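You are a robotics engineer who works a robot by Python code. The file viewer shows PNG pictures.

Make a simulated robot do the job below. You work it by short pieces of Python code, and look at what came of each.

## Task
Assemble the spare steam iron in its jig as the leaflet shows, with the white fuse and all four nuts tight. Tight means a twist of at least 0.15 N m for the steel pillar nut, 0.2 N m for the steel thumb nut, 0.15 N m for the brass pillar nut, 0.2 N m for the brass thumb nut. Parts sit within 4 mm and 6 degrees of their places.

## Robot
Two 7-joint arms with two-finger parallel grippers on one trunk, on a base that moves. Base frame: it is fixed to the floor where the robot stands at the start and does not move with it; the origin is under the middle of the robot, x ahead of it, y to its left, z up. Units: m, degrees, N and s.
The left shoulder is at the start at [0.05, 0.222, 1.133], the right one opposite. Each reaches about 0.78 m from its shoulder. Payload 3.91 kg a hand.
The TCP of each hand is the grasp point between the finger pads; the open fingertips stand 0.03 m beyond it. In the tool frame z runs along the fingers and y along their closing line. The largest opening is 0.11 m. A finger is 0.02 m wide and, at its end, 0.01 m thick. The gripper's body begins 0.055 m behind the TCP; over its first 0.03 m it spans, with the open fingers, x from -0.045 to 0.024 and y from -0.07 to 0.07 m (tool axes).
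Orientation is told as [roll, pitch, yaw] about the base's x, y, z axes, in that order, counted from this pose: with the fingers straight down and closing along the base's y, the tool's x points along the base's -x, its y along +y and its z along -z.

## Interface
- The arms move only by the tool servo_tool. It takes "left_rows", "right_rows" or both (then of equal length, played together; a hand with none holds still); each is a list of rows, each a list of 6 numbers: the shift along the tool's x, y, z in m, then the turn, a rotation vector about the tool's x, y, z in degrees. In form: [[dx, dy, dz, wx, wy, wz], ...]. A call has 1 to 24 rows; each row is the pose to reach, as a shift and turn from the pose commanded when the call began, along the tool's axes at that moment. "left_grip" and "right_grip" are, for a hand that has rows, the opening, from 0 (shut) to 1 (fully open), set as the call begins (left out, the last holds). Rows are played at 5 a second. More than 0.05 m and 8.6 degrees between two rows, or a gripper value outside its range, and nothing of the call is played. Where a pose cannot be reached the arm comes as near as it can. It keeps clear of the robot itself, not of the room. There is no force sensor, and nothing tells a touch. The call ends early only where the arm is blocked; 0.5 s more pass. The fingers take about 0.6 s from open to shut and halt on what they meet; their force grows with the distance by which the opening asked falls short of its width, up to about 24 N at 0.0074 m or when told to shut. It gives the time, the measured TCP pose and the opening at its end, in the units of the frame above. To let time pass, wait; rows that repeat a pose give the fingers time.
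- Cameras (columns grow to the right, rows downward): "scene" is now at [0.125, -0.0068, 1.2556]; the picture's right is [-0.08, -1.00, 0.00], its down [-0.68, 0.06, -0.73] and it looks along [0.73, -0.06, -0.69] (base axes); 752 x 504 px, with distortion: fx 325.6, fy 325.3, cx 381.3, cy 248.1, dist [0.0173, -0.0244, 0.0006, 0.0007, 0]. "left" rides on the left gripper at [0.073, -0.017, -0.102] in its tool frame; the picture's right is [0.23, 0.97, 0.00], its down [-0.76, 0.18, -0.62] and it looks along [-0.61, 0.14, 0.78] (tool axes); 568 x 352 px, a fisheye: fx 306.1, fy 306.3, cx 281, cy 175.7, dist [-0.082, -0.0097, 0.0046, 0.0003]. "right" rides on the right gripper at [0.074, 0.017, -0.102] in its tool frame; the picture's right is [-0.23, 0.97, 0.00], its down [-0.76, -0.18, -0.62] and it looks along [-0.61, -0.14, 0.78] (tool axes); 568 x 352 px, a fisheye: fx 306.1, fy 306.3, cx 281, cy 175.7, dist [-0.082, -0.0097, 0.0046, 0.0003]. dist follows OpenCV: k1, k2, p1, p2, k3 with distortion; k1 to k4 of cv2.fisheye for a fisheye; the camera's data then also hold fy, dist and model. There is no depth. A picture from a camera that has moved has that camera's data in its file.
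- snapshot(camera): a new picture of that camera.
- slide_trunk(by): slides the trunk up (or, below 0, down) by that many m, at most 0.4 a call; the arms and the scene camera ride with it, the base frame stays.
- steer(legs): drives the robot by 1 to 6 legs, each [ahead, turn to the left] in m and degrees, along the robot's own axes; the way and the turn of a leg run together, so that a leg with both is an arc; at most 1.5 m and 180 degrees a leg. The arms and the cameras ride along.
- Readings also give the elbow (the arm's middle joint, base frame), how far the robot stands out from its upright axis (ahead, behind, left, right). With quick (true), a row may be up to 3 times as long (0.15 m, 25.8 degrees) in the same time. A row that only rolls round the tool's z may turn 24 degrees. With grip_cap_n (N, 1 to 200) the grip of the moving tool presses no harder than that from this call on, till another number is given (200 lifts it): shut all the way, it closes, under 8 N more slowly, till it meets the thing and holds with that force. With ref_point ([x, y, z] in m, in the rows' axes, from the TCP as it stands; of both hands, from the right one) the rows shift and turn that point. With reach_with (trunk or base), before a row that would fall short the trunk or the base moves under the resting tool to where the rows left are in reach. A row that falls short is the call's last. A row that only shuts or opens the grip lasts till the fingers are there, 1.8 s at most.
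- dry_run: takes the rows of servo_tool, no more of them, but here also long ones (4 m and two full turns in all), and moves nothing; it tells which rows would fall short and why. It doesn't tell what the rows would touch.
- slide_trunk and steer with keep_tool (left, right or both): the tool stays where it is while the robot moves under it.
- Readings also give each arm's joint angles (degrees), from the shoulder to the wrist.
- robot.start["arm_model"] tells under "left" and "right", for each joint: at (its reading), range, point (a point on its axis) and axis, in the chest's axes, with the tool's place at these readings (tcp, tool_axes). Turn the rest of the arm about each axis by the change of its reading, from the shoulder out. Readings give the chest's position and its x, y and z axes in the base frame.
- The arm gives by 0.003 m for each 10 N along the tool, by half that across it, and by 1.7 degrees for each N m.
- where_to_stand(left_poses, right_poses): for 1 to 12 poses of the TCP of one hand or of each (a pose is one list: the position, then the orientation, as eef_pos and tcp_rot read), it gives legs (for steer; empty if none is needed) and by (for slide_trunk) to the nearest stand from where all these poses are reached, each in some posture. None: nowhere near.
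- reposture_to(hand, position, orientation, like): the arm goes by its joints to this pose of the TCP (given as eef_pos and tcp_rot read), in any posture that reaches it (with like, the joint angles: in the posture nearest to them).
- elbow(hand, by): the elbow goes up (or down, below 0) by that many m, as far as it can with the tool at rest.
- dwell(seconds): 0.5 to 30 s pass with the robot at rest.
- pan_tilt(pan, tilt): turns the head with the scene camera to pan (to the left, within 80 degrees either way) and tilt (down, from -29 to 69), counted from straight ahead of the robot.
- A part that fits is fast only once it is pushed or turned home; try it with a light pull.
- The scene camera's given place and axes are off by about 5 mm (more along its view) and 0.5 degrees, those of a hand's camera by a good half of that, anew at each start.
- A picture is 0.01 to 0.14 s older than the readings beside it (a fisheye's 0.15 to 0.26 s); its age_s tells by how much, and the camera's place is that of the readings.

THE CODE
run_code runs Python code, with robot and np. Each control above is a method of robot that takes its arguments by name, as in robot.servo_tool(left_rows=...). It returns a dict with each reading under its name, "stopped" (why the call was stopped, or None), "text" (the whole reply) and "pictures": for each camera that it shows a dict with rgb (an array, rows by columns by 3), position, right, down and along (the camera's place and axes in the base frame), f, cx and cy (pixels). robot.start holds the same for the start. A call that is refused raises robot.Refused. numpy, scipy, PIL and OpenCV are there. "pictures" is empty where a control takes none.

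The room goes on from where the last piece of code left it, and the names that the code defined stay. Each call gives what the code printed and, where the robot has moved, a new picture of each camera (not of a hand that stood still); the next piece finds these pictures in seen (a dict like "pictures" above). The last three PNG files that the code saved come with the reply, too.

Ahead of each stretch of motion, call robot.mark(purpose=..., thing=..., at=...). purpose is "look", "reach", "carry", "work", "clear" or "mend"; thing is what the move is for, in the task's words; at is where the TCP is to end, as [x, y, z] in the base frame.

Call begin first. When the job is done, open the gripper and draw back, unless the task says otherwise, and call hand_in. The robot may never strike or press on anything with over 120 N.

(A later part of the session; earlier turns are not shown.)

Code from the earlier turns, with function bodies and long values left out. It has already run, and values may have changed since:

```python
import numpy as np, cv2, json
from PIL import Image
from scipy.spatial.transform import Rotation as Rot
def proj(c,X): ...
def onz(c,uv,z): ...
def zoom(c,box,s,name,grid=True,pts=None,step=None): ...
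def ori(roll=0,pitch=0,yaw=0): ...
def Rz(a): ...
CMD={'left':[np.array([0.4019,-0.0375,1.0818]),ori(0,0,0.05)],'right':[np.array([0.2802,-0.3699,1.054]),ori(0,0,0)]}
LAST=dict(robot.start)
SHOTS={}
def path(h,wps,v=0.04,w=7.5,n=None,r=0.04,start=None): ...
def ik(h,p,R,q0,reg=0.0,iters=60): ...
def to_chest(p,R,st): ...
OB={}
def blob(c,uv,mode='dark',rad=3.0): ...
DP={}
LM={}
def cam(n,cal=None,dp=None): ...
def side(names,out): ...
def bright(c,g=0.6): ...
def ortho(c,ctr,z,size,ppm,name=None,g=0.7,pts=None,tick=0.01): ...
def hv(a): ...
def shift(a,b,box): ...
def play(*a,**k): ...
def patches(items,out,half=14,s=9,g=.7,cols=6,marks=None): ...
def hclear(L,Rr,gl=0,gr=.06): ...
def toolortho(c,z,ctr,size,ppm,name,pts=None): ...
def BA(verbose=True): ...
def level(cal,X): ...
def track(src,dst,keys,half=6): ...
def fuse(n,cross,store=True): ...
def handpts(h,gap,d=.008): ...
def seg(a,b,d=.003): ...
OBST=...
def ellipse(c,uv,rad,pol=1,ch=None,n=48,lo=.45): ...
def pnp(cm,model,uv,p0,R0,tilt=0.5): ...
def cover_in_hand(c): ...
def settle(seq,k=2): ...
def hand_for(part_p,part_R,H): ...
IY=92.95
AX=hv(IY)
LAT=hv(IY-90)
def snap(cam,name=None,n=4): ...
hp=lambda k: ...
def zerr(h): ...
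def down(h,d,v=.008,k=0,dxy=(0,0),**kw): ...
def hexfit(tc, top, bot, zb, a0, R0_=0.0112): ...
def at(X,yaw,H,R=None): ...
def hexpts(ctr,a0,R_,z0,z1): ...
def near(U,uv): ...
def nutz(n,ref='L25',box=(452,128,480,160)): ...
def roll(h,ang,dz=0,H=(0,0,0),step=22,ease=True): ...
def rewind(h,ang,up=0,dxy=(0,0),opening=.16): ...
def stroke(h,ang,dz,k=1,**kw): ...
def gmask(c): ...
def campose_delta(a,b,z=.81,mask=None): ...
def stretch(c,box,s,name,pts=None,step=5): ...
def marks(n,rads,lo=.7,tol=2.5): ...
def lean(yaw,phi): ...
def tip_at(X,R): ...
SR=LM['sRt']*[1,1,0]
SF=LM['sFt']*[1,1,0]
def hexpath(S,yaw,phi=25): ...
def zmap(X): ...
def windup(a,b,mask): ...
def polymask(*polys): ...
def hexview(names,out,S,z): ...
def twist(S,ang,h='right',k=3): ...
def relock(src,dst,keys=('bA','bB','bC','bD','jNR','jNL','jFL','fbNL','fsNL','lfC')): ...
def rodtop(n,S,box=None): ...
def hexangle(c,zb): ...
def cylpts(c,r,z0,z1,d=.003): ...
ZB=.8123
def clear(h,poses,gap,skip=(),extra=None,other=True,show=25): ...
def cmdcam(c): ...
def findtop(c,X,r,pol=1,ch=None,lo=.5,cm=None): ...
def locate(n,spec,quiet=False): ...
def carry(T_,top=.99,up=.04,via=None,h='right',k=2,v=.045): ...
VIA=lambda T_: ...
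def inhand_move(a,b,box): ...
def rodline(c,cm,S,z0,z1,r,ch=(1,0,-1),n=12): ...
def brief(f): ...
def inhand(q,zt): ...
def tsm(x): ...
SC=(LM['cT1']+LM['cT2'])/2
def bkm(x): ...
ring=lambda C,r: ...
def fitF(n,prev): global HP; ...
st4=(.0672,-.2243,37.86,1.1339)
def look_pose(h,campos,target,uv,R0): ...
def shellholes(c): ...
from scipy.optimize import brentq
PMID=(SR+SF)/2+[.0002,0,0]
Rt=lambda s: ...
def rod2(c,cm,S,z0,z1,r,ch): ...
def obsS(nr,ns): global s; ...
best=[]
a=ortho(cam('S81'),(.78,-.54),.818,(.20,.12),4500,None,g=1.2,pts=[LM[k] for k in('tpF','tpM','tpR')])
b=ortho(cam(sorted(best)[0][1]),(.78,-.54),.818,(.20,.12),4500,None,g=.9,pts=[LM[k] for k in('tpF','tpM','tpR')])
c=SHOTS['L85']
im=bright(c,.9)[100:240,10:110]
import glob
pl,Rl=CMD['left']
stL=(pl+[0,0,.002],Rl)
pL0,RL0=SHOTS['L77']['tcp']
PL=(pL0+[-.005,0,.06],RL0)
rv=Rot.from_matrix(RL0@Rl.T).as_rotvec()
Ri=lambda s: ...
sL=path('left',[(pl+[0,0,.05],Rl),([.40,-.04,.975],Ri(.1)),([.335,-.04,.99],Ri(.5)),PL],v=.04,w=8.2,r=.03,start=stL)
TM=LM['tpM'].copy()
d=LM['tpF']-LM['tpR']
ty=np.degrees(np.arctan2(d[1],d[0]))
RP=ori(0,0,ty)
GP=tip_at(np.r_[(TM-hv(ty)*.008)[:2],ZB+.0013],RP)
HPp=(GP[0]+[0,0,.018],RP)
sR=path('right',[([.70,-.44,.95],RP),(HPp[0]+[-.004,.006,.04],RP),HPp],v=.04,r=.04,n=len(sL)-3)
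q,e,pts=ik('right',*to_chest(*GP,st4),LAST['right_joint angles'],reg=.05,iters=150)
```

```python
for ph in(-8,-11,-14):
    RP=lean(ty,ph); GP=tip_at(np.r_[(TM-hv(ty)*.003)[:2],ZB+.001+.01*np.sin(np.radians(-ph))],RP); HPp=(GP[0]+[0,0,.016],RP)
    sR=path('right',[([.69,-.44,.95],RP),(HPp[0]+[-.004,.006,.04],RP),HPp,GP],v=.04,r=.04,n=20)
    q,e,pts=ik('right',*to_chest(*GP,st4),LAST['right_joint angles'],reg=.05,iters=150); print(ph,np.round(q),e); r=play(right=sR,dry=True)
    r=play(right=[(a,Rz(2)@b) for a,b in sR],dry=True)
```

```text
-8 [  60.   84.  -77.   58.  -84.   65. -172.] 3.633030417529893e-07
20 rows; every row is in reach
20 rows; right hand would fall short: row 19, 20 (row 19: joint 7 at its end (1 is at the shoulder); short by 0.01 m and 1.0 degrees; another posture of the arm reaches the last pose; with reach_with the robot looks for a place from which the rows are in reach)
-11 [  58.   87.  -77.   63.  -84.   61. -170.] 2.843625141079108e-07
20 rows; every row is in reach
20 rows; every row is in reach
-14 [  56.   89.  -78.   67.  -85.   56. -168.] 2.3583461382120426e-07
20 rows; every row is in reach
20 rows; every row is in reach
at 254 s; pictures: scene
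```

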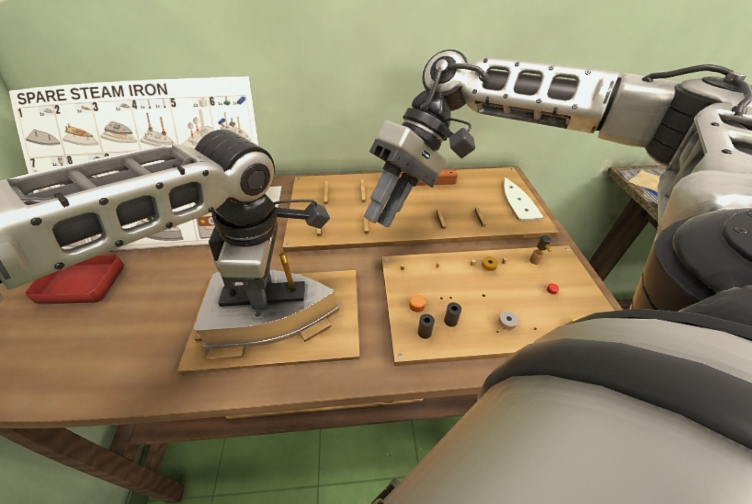

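```python
RP=lean(ty,-10); GP=tip_at(np.r_[(TM-hv(ty)*.004)[:2],ZB+.0027],RP); HPp=(GP[0]+[0,0,.015],RP)
sR=path('right',[([.69,-.44,.95],RP),(HPp[0]+[-.004,.006,.04],RP),HPp],v=.04,r=.04,n=17)
sR=[tuple(CMD['right'])]*2+sR
m2=clear('right',sR,.069); r=play(left=sL,right=sR,dry=True)
if m2>=10 and 'every row' in r['text']:
    robot.mark(purpose='clear',thing='shell',at=stL[0].tolist())
    play(left=[(pl+[0,0,.0015],Rl),stL],lg=.42)
    robot.mark(purpose='reach',thing='top plate',at=HPp[0].tolist())
    play(left=sL[:7],right=sR[:7],rg=.64)
    play(left=settle(sL[7:],2),right=sR[7:],lg=0)
    c=snap('right','R87',8); cm=cmdcam(c)
    zoom(bright(c,.9),(170,0,400,220),4,'a.png',pts=proj(cm,[LM[k] for k in('tpR','tpM','tpF')]))
    c=snap('left','L87',10); zoom(c,(320,30,540,230),5,'b.png',pts=proj(cmdcam(c),[np.r_[SR[:2],.9455],np.r_[SF[:2],.9455],np.r_[SC[:2],.888],LM['bA'],LM['bB'],LM['bC'],LM['bD'],LM['jNR'],LM['jNL']]))
```

```text
clearance mm,row {}
21 rows; every row is in reach
t=254.7 left: cmd [ 0.4831 -0.0392  0.8935] err mm [-1.5  0.4 -0.4] deg [-0.2 -0.   0.2] gap 0.046 q [90.3, -11.8, -102.8, 64.2, 90.8, -83.0, 131.7]
t=256.6 left: cmd [ 0.3749 -0.04    0.9808] err mm [ 0.5 -1.  -1.9] deg [-0.1  0.1 -0.4] gap 0.046 q [102.0, 11.9, -96.0, 115.4, 80.5, -79.1, 127.4]
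t=256.6 right: cmd [ 0.6158 -0.3114  0.9587] err mm [ 1.  -0.3  0.5] deg [ 0.   0.4 -0.3] gap 0.0703 q [76.4, 87.6, -77.0, 99.1, -68.0, 81.7, -154.9]
t=259.8 left: cmd [ 0.3148 -0.0462  0.9819] err mm [-0.2  0.4  0.3] deg [-0.1 -0.1 -0.1] gap 0.0 q [99.6, 44.0, -110.0, 130.8, 101.5, -24.5, -9.5]
t=259.8 right: cmd [ 0.759  -0.5403  0.8595] err mm [-1.  -0.8 -1.1] deg [0.1 0.1 0. ] gap 0.0703 q [63.6, 87.0, -82.2, 63.1, -84.3, 63.2, -170.1]
at 260 s; pictures: scene, right, left, a.png, b.png
```

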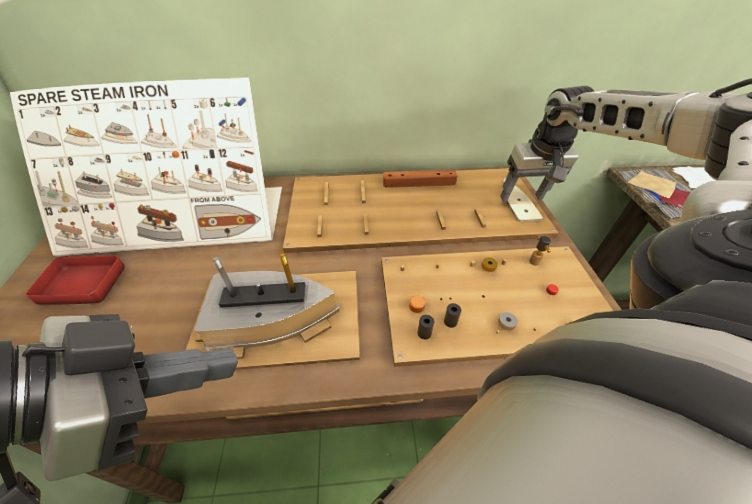

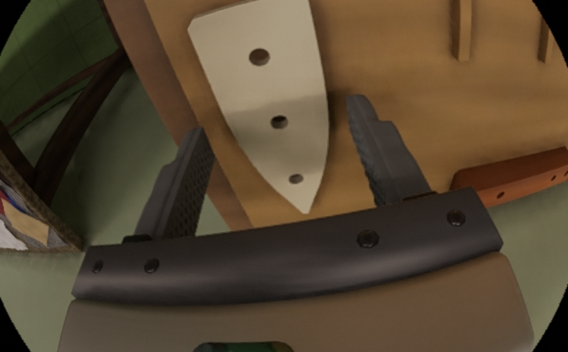

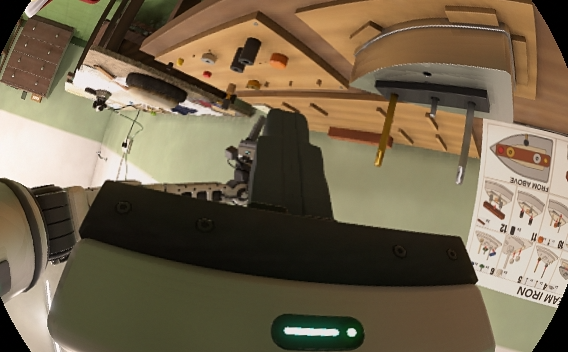

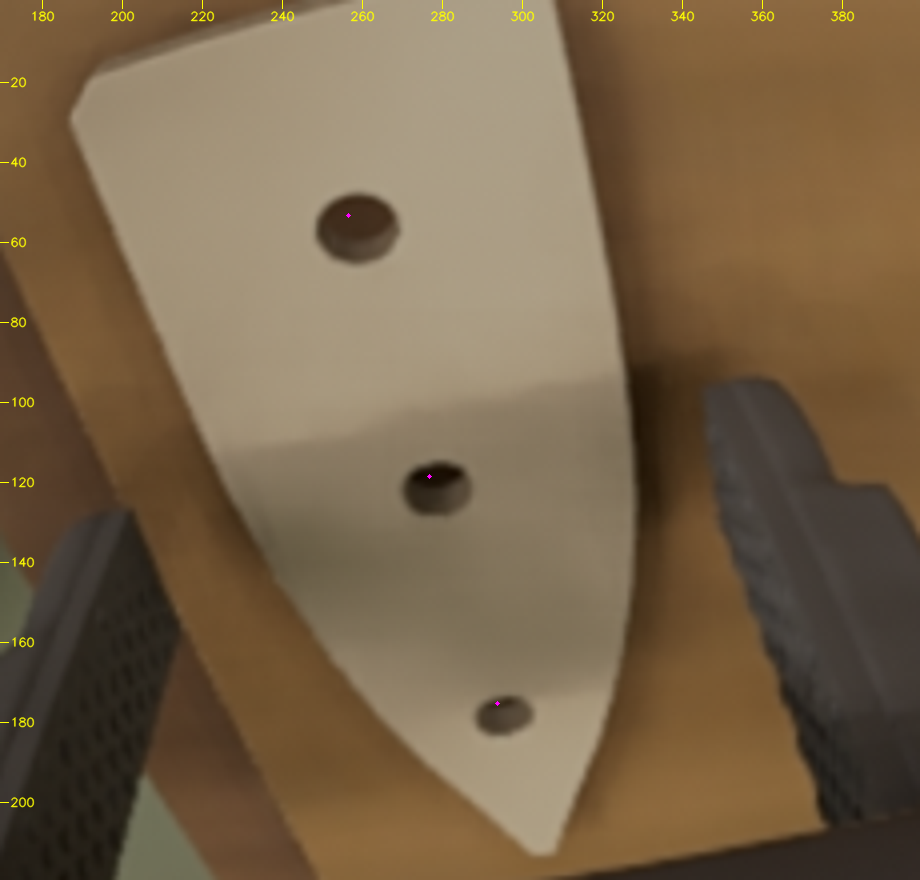

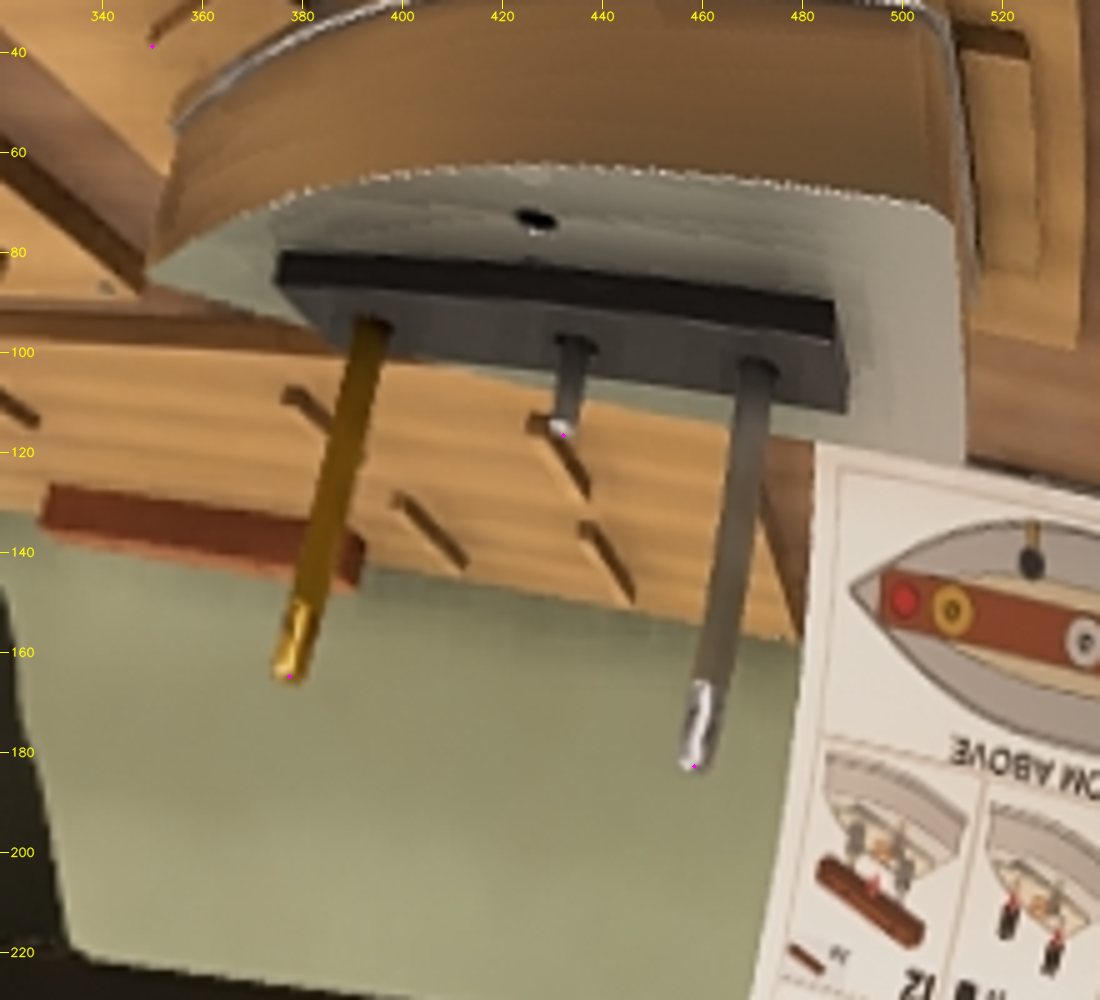

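```python
c=SHOTS['R87']; cm=cmdcam(c)
TU={'tpR':ellipse(c,(258.8,56.7),9.5,lo=.8),'tpM':ellipse(c,(278.8,121.8),7.7,lo=.75),'tpF':ellipse(c,(295.5,178.3),6,lo=.6)}; print(TU)
zf=brentq(lambda z:np.linalg.norm(onz(cm,TU['tpF'],z)-onz(cm,TU['tpR'],z))-.0865,.80,.83); print('z',zf)
Y={k:onz(cm,u,zf) for k,u in TU.items()}; d=Y['tpF']-Y['tpR']; ty2=np.degrees(np.arctan2(d[1],d[0])); print({k:np.round((Y[k]-LM[k])*1e3,1) for k in Y},ty2)
# thickness from the rear edge and the hole wall
stretch(c,(180,0,280,70),10,'a.png',pts=proj(cm,np.vstack([ring(Y['tpR'],.0045),ring(Y['tpR']-[0,0,.004],.0045)])))
```

```text
{'tpR': array([258.9604,  56.7708]), 'tpM': array([278.9473, 121.9528]), 'tpF': array([295.5764, 178.5321])}
z 0.8211525278894373
{'tpR': array([0.5, 1. , 3.1]), 'tpM': array([0.1, 1. , 3. ]), 'tpF': array([-0.5,  0.9,  3.1])} 3.4540264903272164
at 260 s; pictures: a.png
```

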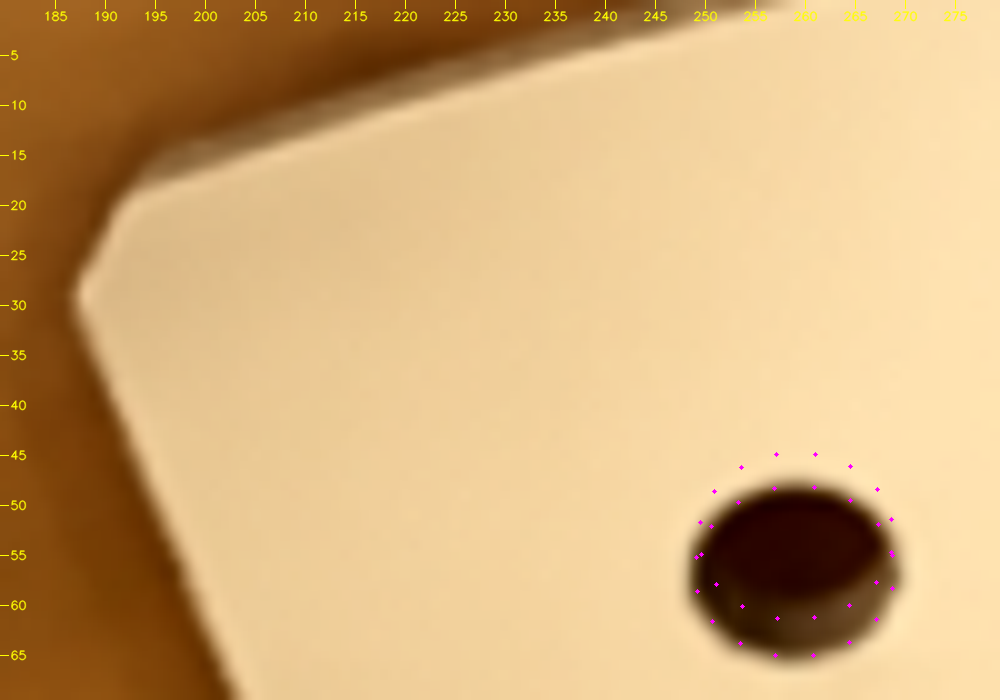

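```python
G2=(GP[0]+[0,.001,.0024],RP)
robot.mark(purpose='reach',thing='top plate',at=G2[0].tolist())
play(right=settle(path('right',[G2],v=.007),1))
play(right=[G2]*3,rg=0)
c=snap('right','R88',10); cm=cmdcam(c)
TU={k:ellipse(c,blob(c,proj(cm,Y[k]),rad=r_*1.6),r_,lo=.75) for k,r_ in(('tpR',10),('tpM',8),('tpF',6.2))}; print(TU)
zf=brentq(lambda z:np.linalg.norm(onz(cm,TU['tpF'],z)-onz(cm,TU['tpR'],z))-.0865,.80,.83); print('z',zf)
Y={k:onz(cm,u,zf) for k,u in TU.items()}; d=Y['tpF']-Y['tpR']; ty2=np.degrees(np.arctan2(d[1],d[0])); print(ty2)
p,R=CMD['right']; TPH={k:R.T@(v-p) for k,v in Y.items()}; print({k:np.round(v*1e3,2) for k,v in TPH.items()})
zoom(bright(c,.9),(170,0,400,230),4,'a.png',pts=list(TU.values()))
```

```text
t=260.8 right: cmd [ 0.759  -0.5393  0.8469] err mm [-1.8 -0.2 -1.5] deg [-0.   0.1 -0.1] gap 0.0703 q [62.2, 86.2, -82.9, 62.2, -83.4, 61.2, -170.4]
t=261.8 right: cmd [ 0.759  -0.5393  0.8469] err mm [-1.8 -0.1 -1.6] deg [ 0.1  0.  -0.1] gap 0.0531 q [62.2, 86.1, -82.9, 62.2, -83.3, 61.2, -170.4]
{'tpR': array([256.4751,  70.1096]), 'tpM': array([278.3223, 138.2087]), 'tpF': array([295.751 , 194.6049])}
z 0.8211006243588643
3.4623660554556603
{'tpR': array([34.35,  0.02, 20.19]), 'tpM': array([-4.87,  0.09, 27.1 ]), 'tpF': array([-50.84,  -0.03,  35.21])}
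at 262 s; pictures: scene, right, a.png
```

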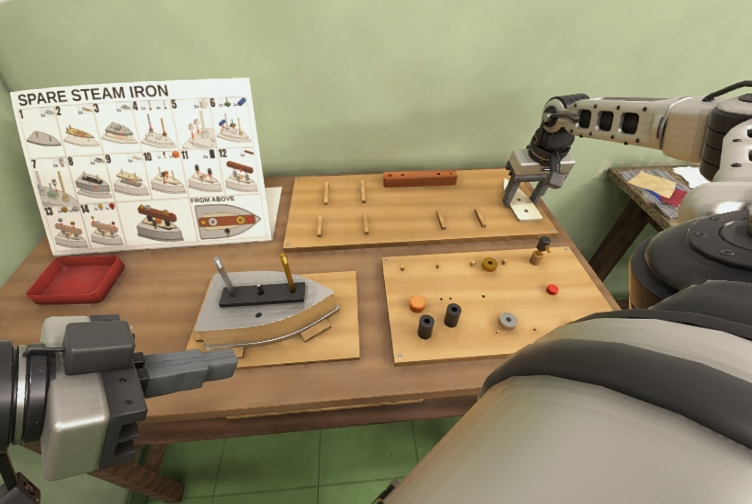

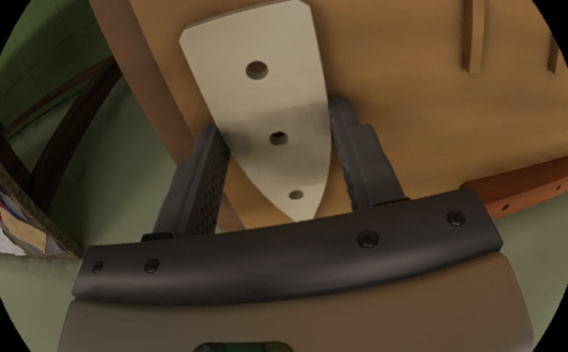

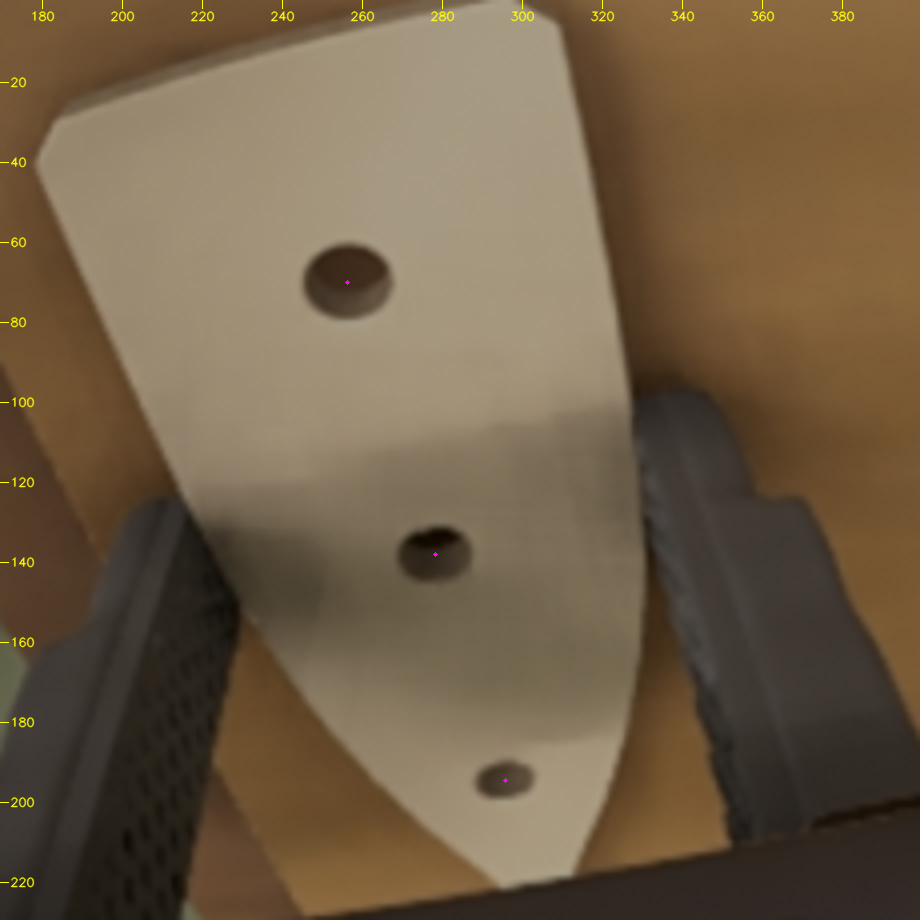

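```python
RPP=R.copy(); HM=(TPH['tpF']+TPH['tpR'])/2; turn=(IY-180)-ty2; Rt=lambda s:Rz(turn*s)@RPP
T_=at(np.r_[PMID[:2],.9575],0,HM,Rt(1)); print(T_[0])
ax_=hv(ty2); lt=np.array([ax_[1],-ax_[0],0])
TPP=np.array([ax_*a+lt*b*np.interp(a,[-.07,0,.04,.092],[.0265,.0265,.02,0])+[0,0,z] for a in np.arange(-.068,.092,.005) for b in np.linspace(-1,1,7) for z in(0,-.006)])@RPP+TPH['tpM']
s0=[(p+[0,0,z],R) for z in(.003,.010,.022,.03)]
seq=settle(path('right',[(p+[-.015,.015,.085],Rt(.04)),([.60,-.22,1.0],Rt(.62)),([.50,-.045,1.003],Rt(.98)),(np.r_[T_[0][:2],1.0],Rt(1)),T_],v=.04,w=7.8,r=.022,start=s0[-1]),3)
m=clear('right',s0+seq,.053,extra=TPP,show=40); r=play(right=s0+seq,dry=True)
if m>=4 and 'every row' in r['text']:
    robot.mark(purpose='carry',thing='top plate',at=(T_[0]-[0,0,.082]).tolist())
    play(right=s0)
    c=snap('right','R89',3); q={k:ellipse(c,TU[k],r_,lo=.75) for k,r_ in(('tpR',10),('tpM',8))}; dv=max(np.abs(q[k]-TU[k]).max() for k in q); print(dv,LAST['right_finger_gap'])
    if dv<2 and LAST['right_finger_gap']>.052:
        play(right=seq)
        c=snap('right','R90',10); zoom(bright(c,.9),(170,0,400,230),4,'a.png',pts=list(TU.values()))
        c=snap('left','L90',10); zoom(c,(340,130,510,215),6,'b.png',pts=proj(cmdcam(c),[np.r_[SR[:2],.9455],np.r_[SF[:2],.9455]]+[T_[0]+T_[1]@v for v in TPH.values()]))
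```

```text
[ 0.4825 -0.0265  0.9833]
clearance mm,row {'pillarS': (6, 21), 'pillarB': (6, 21)}
25 rows; every row is in reach
t=263.1 right: cmd [ 0.759  -0.5393  0.8769] err mm [-0.5 -1.1  0.1] deg [ 0.1  0.  -0.1] gap 0.0531 q [64.9, 88.0, -80.1, 64.3, -85.8, 66.2, -169.6]
0.0328531452700247 0.0531
t=267.4 right: cmd [ 0.4825 -0.0265  0.9833] err mm [-0.7 -0.6  0.9] deg [ 0.2  0.2 -0.2] gap 0.0531 q [94.9, 24.0, -90.4, 89.3, -83.5, 101.3, 10.5]
at 267 s; pictures: scene, right, a.png, b.png
```

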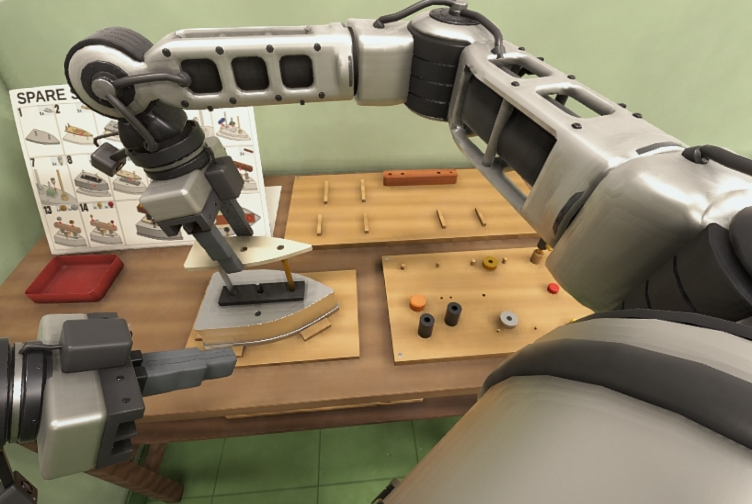

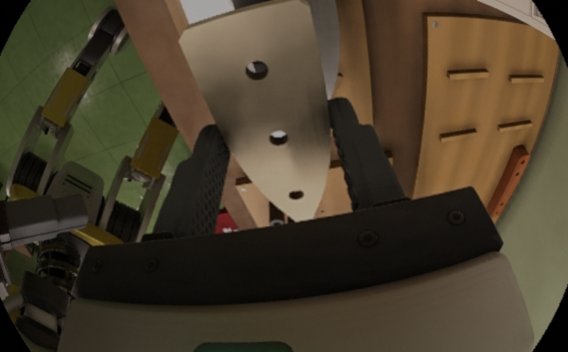

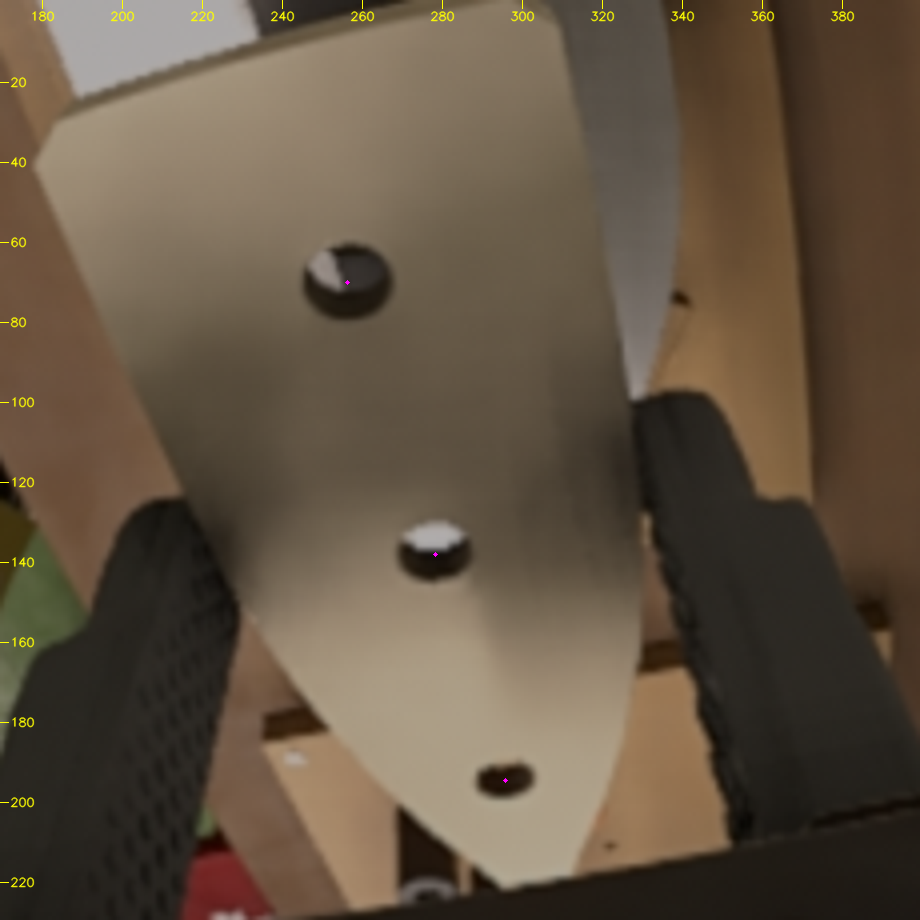

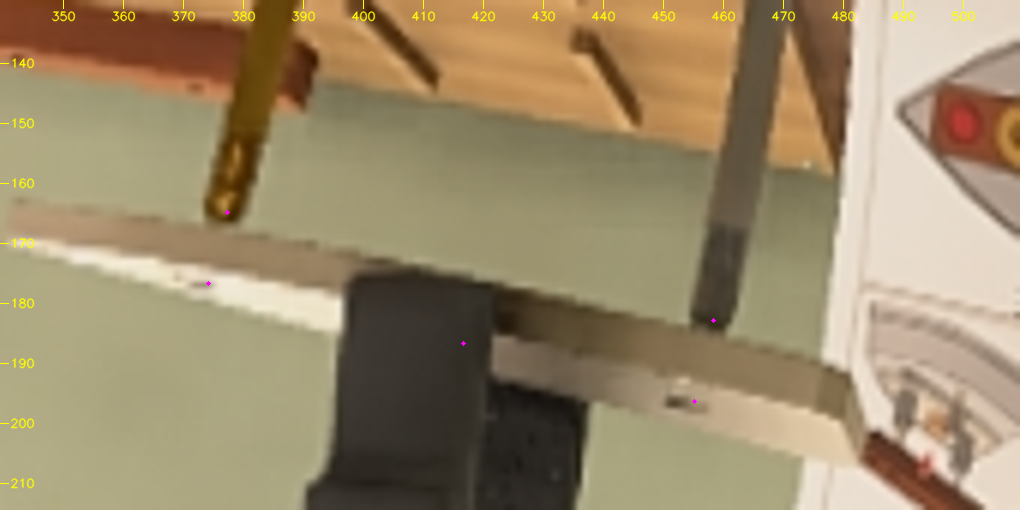

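```python
def scene_fit(ns,keys=('spA','spB','thS','thB'),n=12):
    s=snap('scene',ns,n); DP[ns]=np.zeros(6)
    for k in keys: OB[(ns,k)]=blob(s,proj(cam(ns),LM[k]),rad=4)
    track('S82',ns,['jNR','jNL','bA','bB','bC','bD','nsNL']); fuse(ns,[]); return s,cam(ns)
for k in['jNR','jNL','bA','bB','bC','bD','nsNL']: OB[('S82',k)]=proj(cam('S82'),LM[k])
s,cs=scene_fit('S90')
c=SHOTS['R90']; cr=cmdcam(c); cL=SHOTS['L90']; cl=cmdcam(cL)
print('L rods',rod2(cL,cl,SF,.905,.93,.0035,(0,0,1)),rod2(cL,cl,SR,.915,.943,.0037,(0,1,0)),rod2(cL,cl,SF,.933,.943,.0035,(0,0,1)))
for k,S_ in(('tpF',SF),('tpR',SR)):
    X0=np.r_[S_[:2],.9575]; u=blob(s,proj(cs,X0),rad=5.5); print(k,'scene',u-proj(cs,X0),[np.round(proj(cs,X0+e)-proj(cs,X0),2) for e in np.eye(3)*.001])
    print('   left per mm',[np.round(proj(cl,X0+e)-proj(cl,X0),2) for e in np.eye(3)*.001],proj(cl,X0))
stretch(cL,(440,176,470,204),24,'a.png',step=2); stretch(cL,(360,158,390,186),24,'b.png',step=2); side(['b.png','a.png'],'c.png')
patches([('R90',LM[k]) for k in('fsNL','fbNL','jFR','nsNL','h0','h1')],'a.png',half=10,s=9)
zoom(s,(195,235,300,265),10,'b.png',pts=proj(cs,[np.r_[S_[:2],.9575] for S_ in(SF,SR)]))
```

```text
lost jNL 0.54
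lost bA 0.92
lost bB 0.4
lost bD 0.94
S90 dp [ 0.01 -0.    0.02 -0.   -0.   -0.  ] res [ 0.   0.1 -0.1 -0.1  0.1 -0.1  0.1  0.1 -0.  -0.1 -0.1  0.1  0.  -0.1]
L rods (np.float64(0.76), np.float64(7.23), array([-0.97, -0.24])) (np.float64(0.61), np.float64(6.87), array([-0.98, -0.19])) (np.float64(0.64), np.float64(7.17), array([-0.97, -0.26]))
tpF scene [ 0.6012 -0.42  ] [array([ 0.14, -0.54]), array([-0.77,  0.02]), array([-0.16, -0.54])]
   left per mm [array([0.38, 0.23]), array([0.88, 0.21]), array([-0.28,  0.98])] [374.1725 176.6394]
tpR scene [-0.4321  3.9366] [array([ 0.26, -0.56]), array([-0.79,  0.02]), array([-0.28, -0.54])]
   left per mm [array([0.11, 0.19]), array([0.99, 0.26]), array([-0.28,  1.12])] [455.2996 196.2964]
at 267 s; pictures: c.png, a.png, b.png
```

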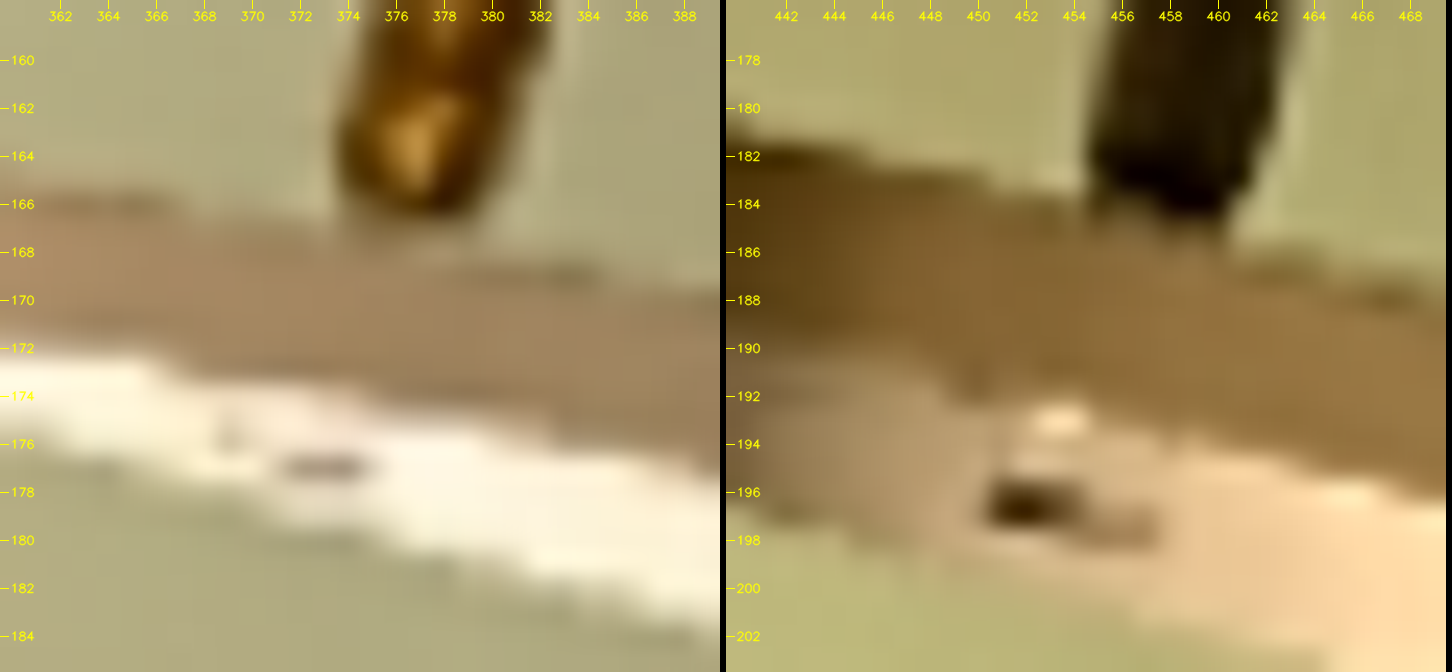

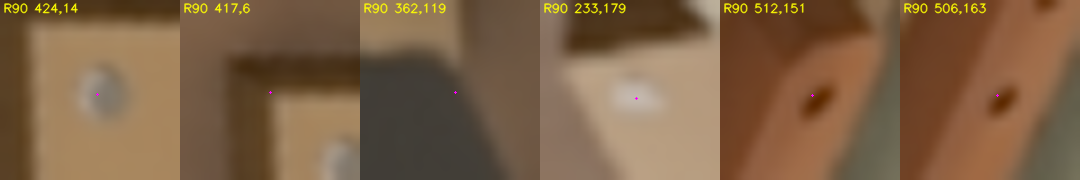

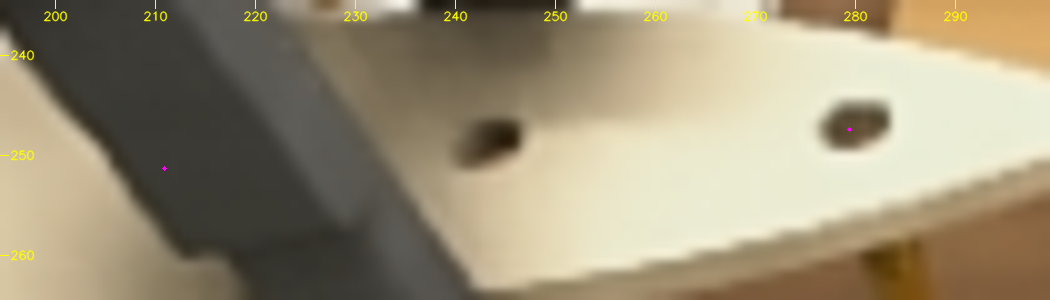

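```python
OB[('R90','fsNL')]=ellipse(c,proj(cr,LM['fsNL'])+[.8,0],2.8,pol=1,ch=(1,0,-1)); OB[('R90','nsNL')]=ellipse(c,proj(cr,LM['nsNL']),2.6,pol=1,ch=(1,0,-1))
for k in('fsNL','nsNL'): print(OB[('R90',k)]-proj(cr,LM[k]))
pe,Re=fuse('R90',[]); print([(pe+Re@TPH[k]-np.r_[S_[:2],.9575])*1e3 for k,S_ in(('tpF',SF),('tpR',SR))])
im=np.clip(c['f32']*3.0,0,255).astype(np.uint8)
zoom(im,(240,52,272,86),24,'a.png',step=2,pts=proj(cam('R90'),ring(np.r_[SR[:2],.946],.0035)))
zoom(im,(283,184,308,204),24,'b.png',step=2,pts=proj(cam('R90'),ring(np.r_[SF[:2],.946],.0035)))
```

```text
[ 1.1786 -0.2141]
[ 0.9825 -0.218 ]
R90 dp [-0.22 -0.11 -0.12 -0.02  0.05  0.01] res [-0.4  0.   0.2  0.1]
[array([-0.4925, -0.3027,  0.1274]), array([-0.2816, -0.2963,  0.2803])]
at 267 s; pictures: a.png, b.png
```

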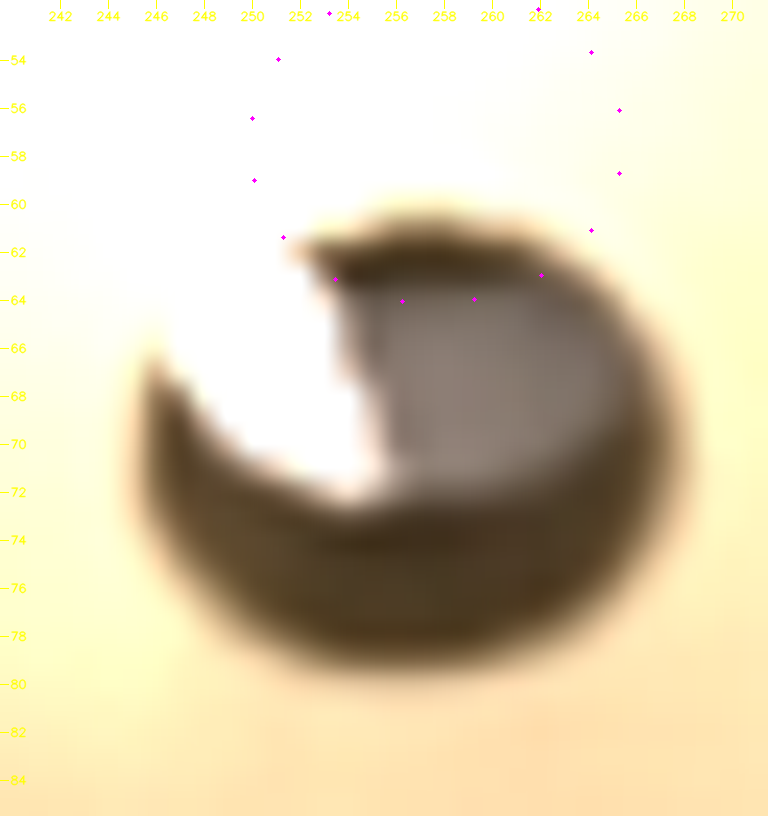

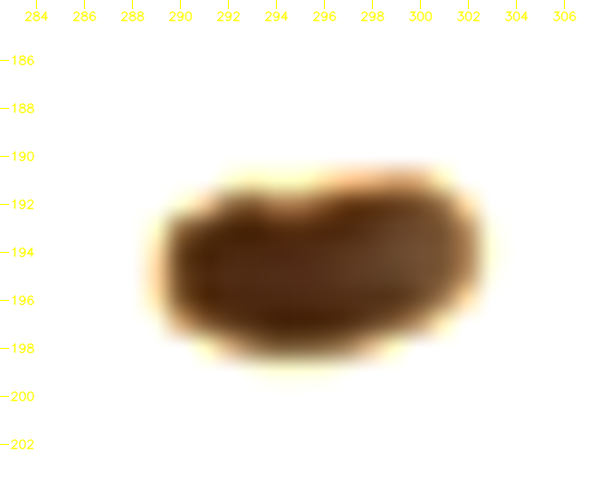

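```python
def tpdev(n):
    c=snap('right',n,3); A_=SHOTS['R90']; return shift(A_,c,(262,125,296,150)) , shift(A_,c,(262,84,320,110))
down('right',.0095,v=.004,k=1,dxy=(.00035,.0007)); print('zerr',zerr('right'))
cL=snap('left','L91',6); zoom(cL,(340,130,510,215),6,'b.png')
ok=zerr('right')<2.2
if ok:
    c=snap('right','R91',3); q=ellipse(c,TU['tpM'],8,lo=.75); print(q-TU['tpM']); ok=np.abs(q-TU['tpM']).max()<1.3
if ok:
    down('right',CMD['right'][0][2]-.926,v=.012); print('zerr',zerr('right'))
    if zerr('right')<2.5:
        down('right',CMD['right'][0][2]-.902,v=.006,k=2); print('zerr',zerr('right'))
cL=snap('left','L92',8); zoom(cL,(340,50,520,190),6,'a.png')
```

```text
t=268.5 right: cmd [ 0.4828 -0.0258  0.9738] err mm [ 0.8 -0.4  0.3] deg [ 0.2  0.2 -0.1] gap 0.0531 q [94.0, 23.8, -91.0, 89.0, -84.4, 100.4, 10.2]
zerr 0.25639176849800993
[-0.015  -1.0372]
t=270.0 right: cmd [ 0.4828 -0.0258  0.926 ] err mm [0.5 0.8 0.6] deg [ 0.2  0.2 -0.1] gap 0.0531 q [89.4, 23.8, -93.6, 89.1, -88.6, 95.8, 10.3]
zerr 0.5999999999999339
t=271.7 right: cmd [ 0.4828 -0.0258  0.902 ] err mm [ 1.2 -0.2  1.8] deg [ 0.2  0.2 -0.1] gap 0.0531 q [87.1, 23.5, -94.9, 88.5, -90.6, 93.5, 10.0]
zerr 1.8000000000000238
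at 272 s; pictures: scene, right, b.png, a.png
```

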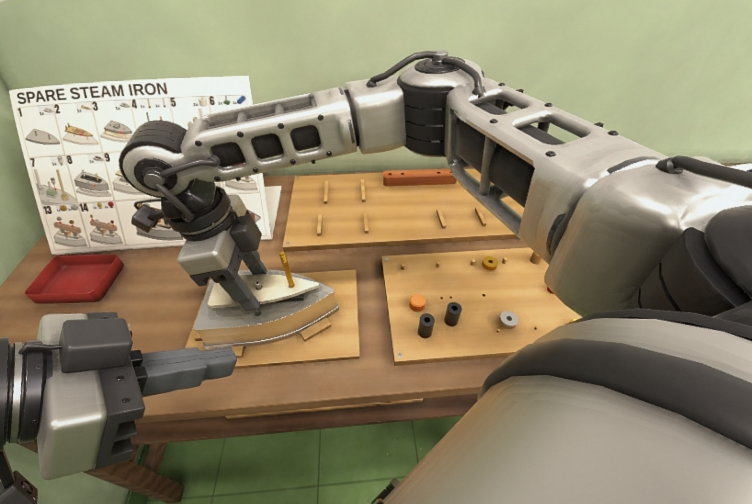

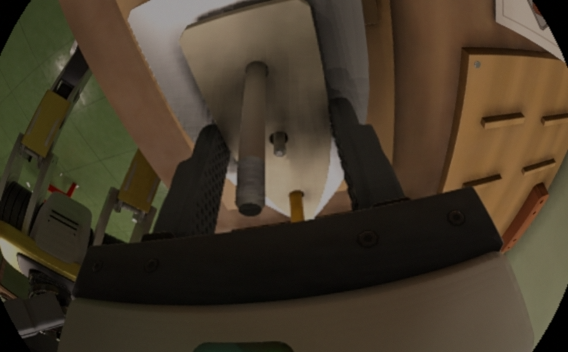

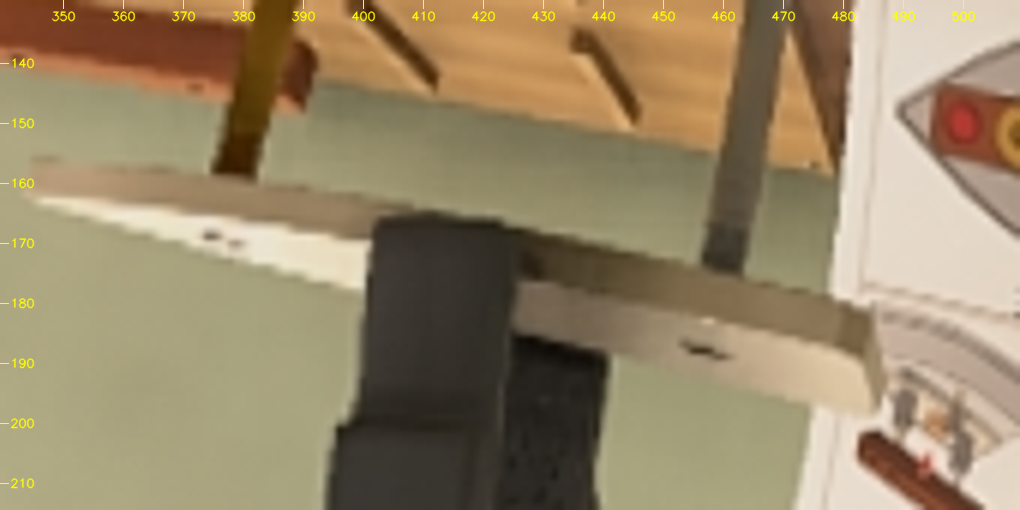

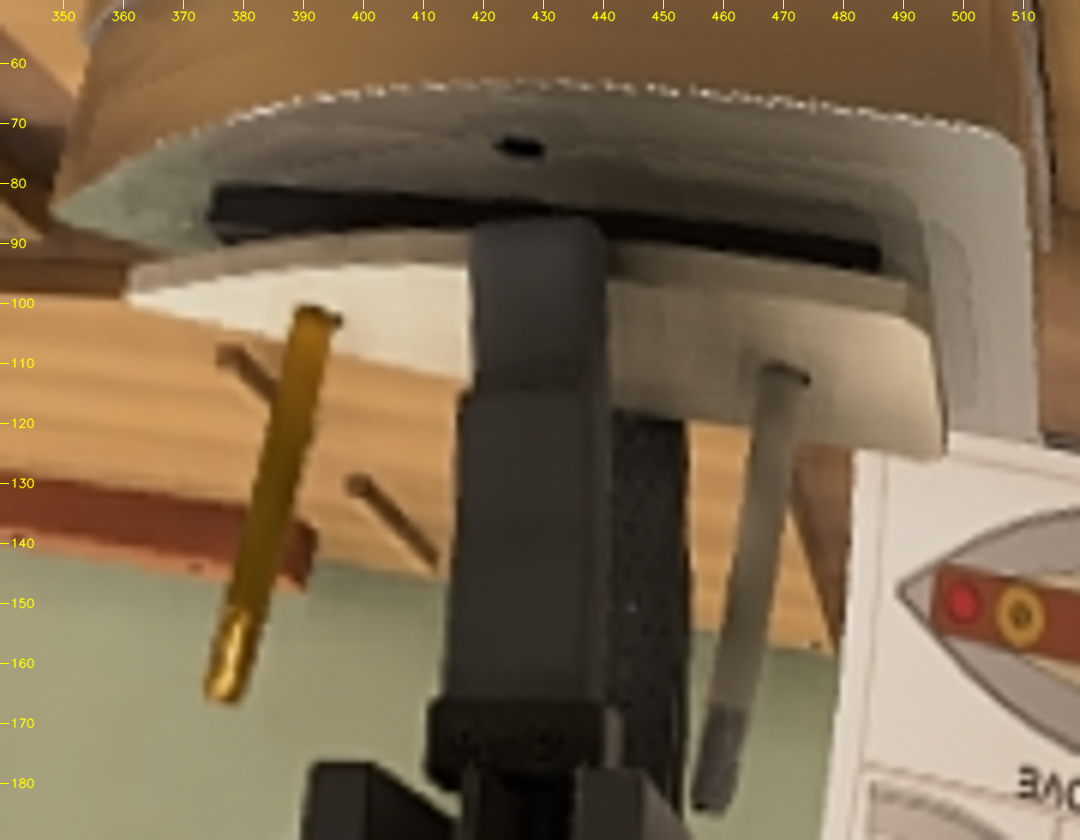

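```python
down('right',.0022,v=.004,k=1); print('zerr',zerr('right'))
cL=snap('left','L93',8); print(shift(SHOTS['L92'],cL,(455,95,497,122)))
ims=[]
for n in('R58','R59','R68','S90'):
    cm=cam(n); V=LM['vlT']; u=proj(cm,V-[0,0,.028]).astype(int); hw=62 if n[0]=='R' else 22
    P_=[np.r_[V[:2],z] for z in np.arange(.8113,.872,.01)]
    zoom(bright(cm,.55 if n[0]=='R' else .9),(max(u[0]-hw,0),max(u[1]-hw,0),u[0]+hw,max(u[1]-hw,0)+2*hw),5 if n[0]=='R' else 14,n+'.png',pts=proj(cm,P_)); ims.append(np.array(Image.open(n+'.png').resize((620,620))))
Image.fromarray(np.vstack([np.hstack(ims[:2]),np.hstack(ims[2:])])).save('d.png')
```

```text
t=272.4 right: cmd [ 0.4828 -0.0258  0.8998] err mm [ 0.7 -0.7  1.6] deg [ 0.1  0.1 -0.1] gap 0.0531 q [87.0, 23.4, -95.0, 88.3, -90.7, 93.5, 10.0]
zerr 1.5999999999999348
[ 0.2896 -1.2046]
at 272 s; pictures: scene, R68.png, S90.png, d.png
```

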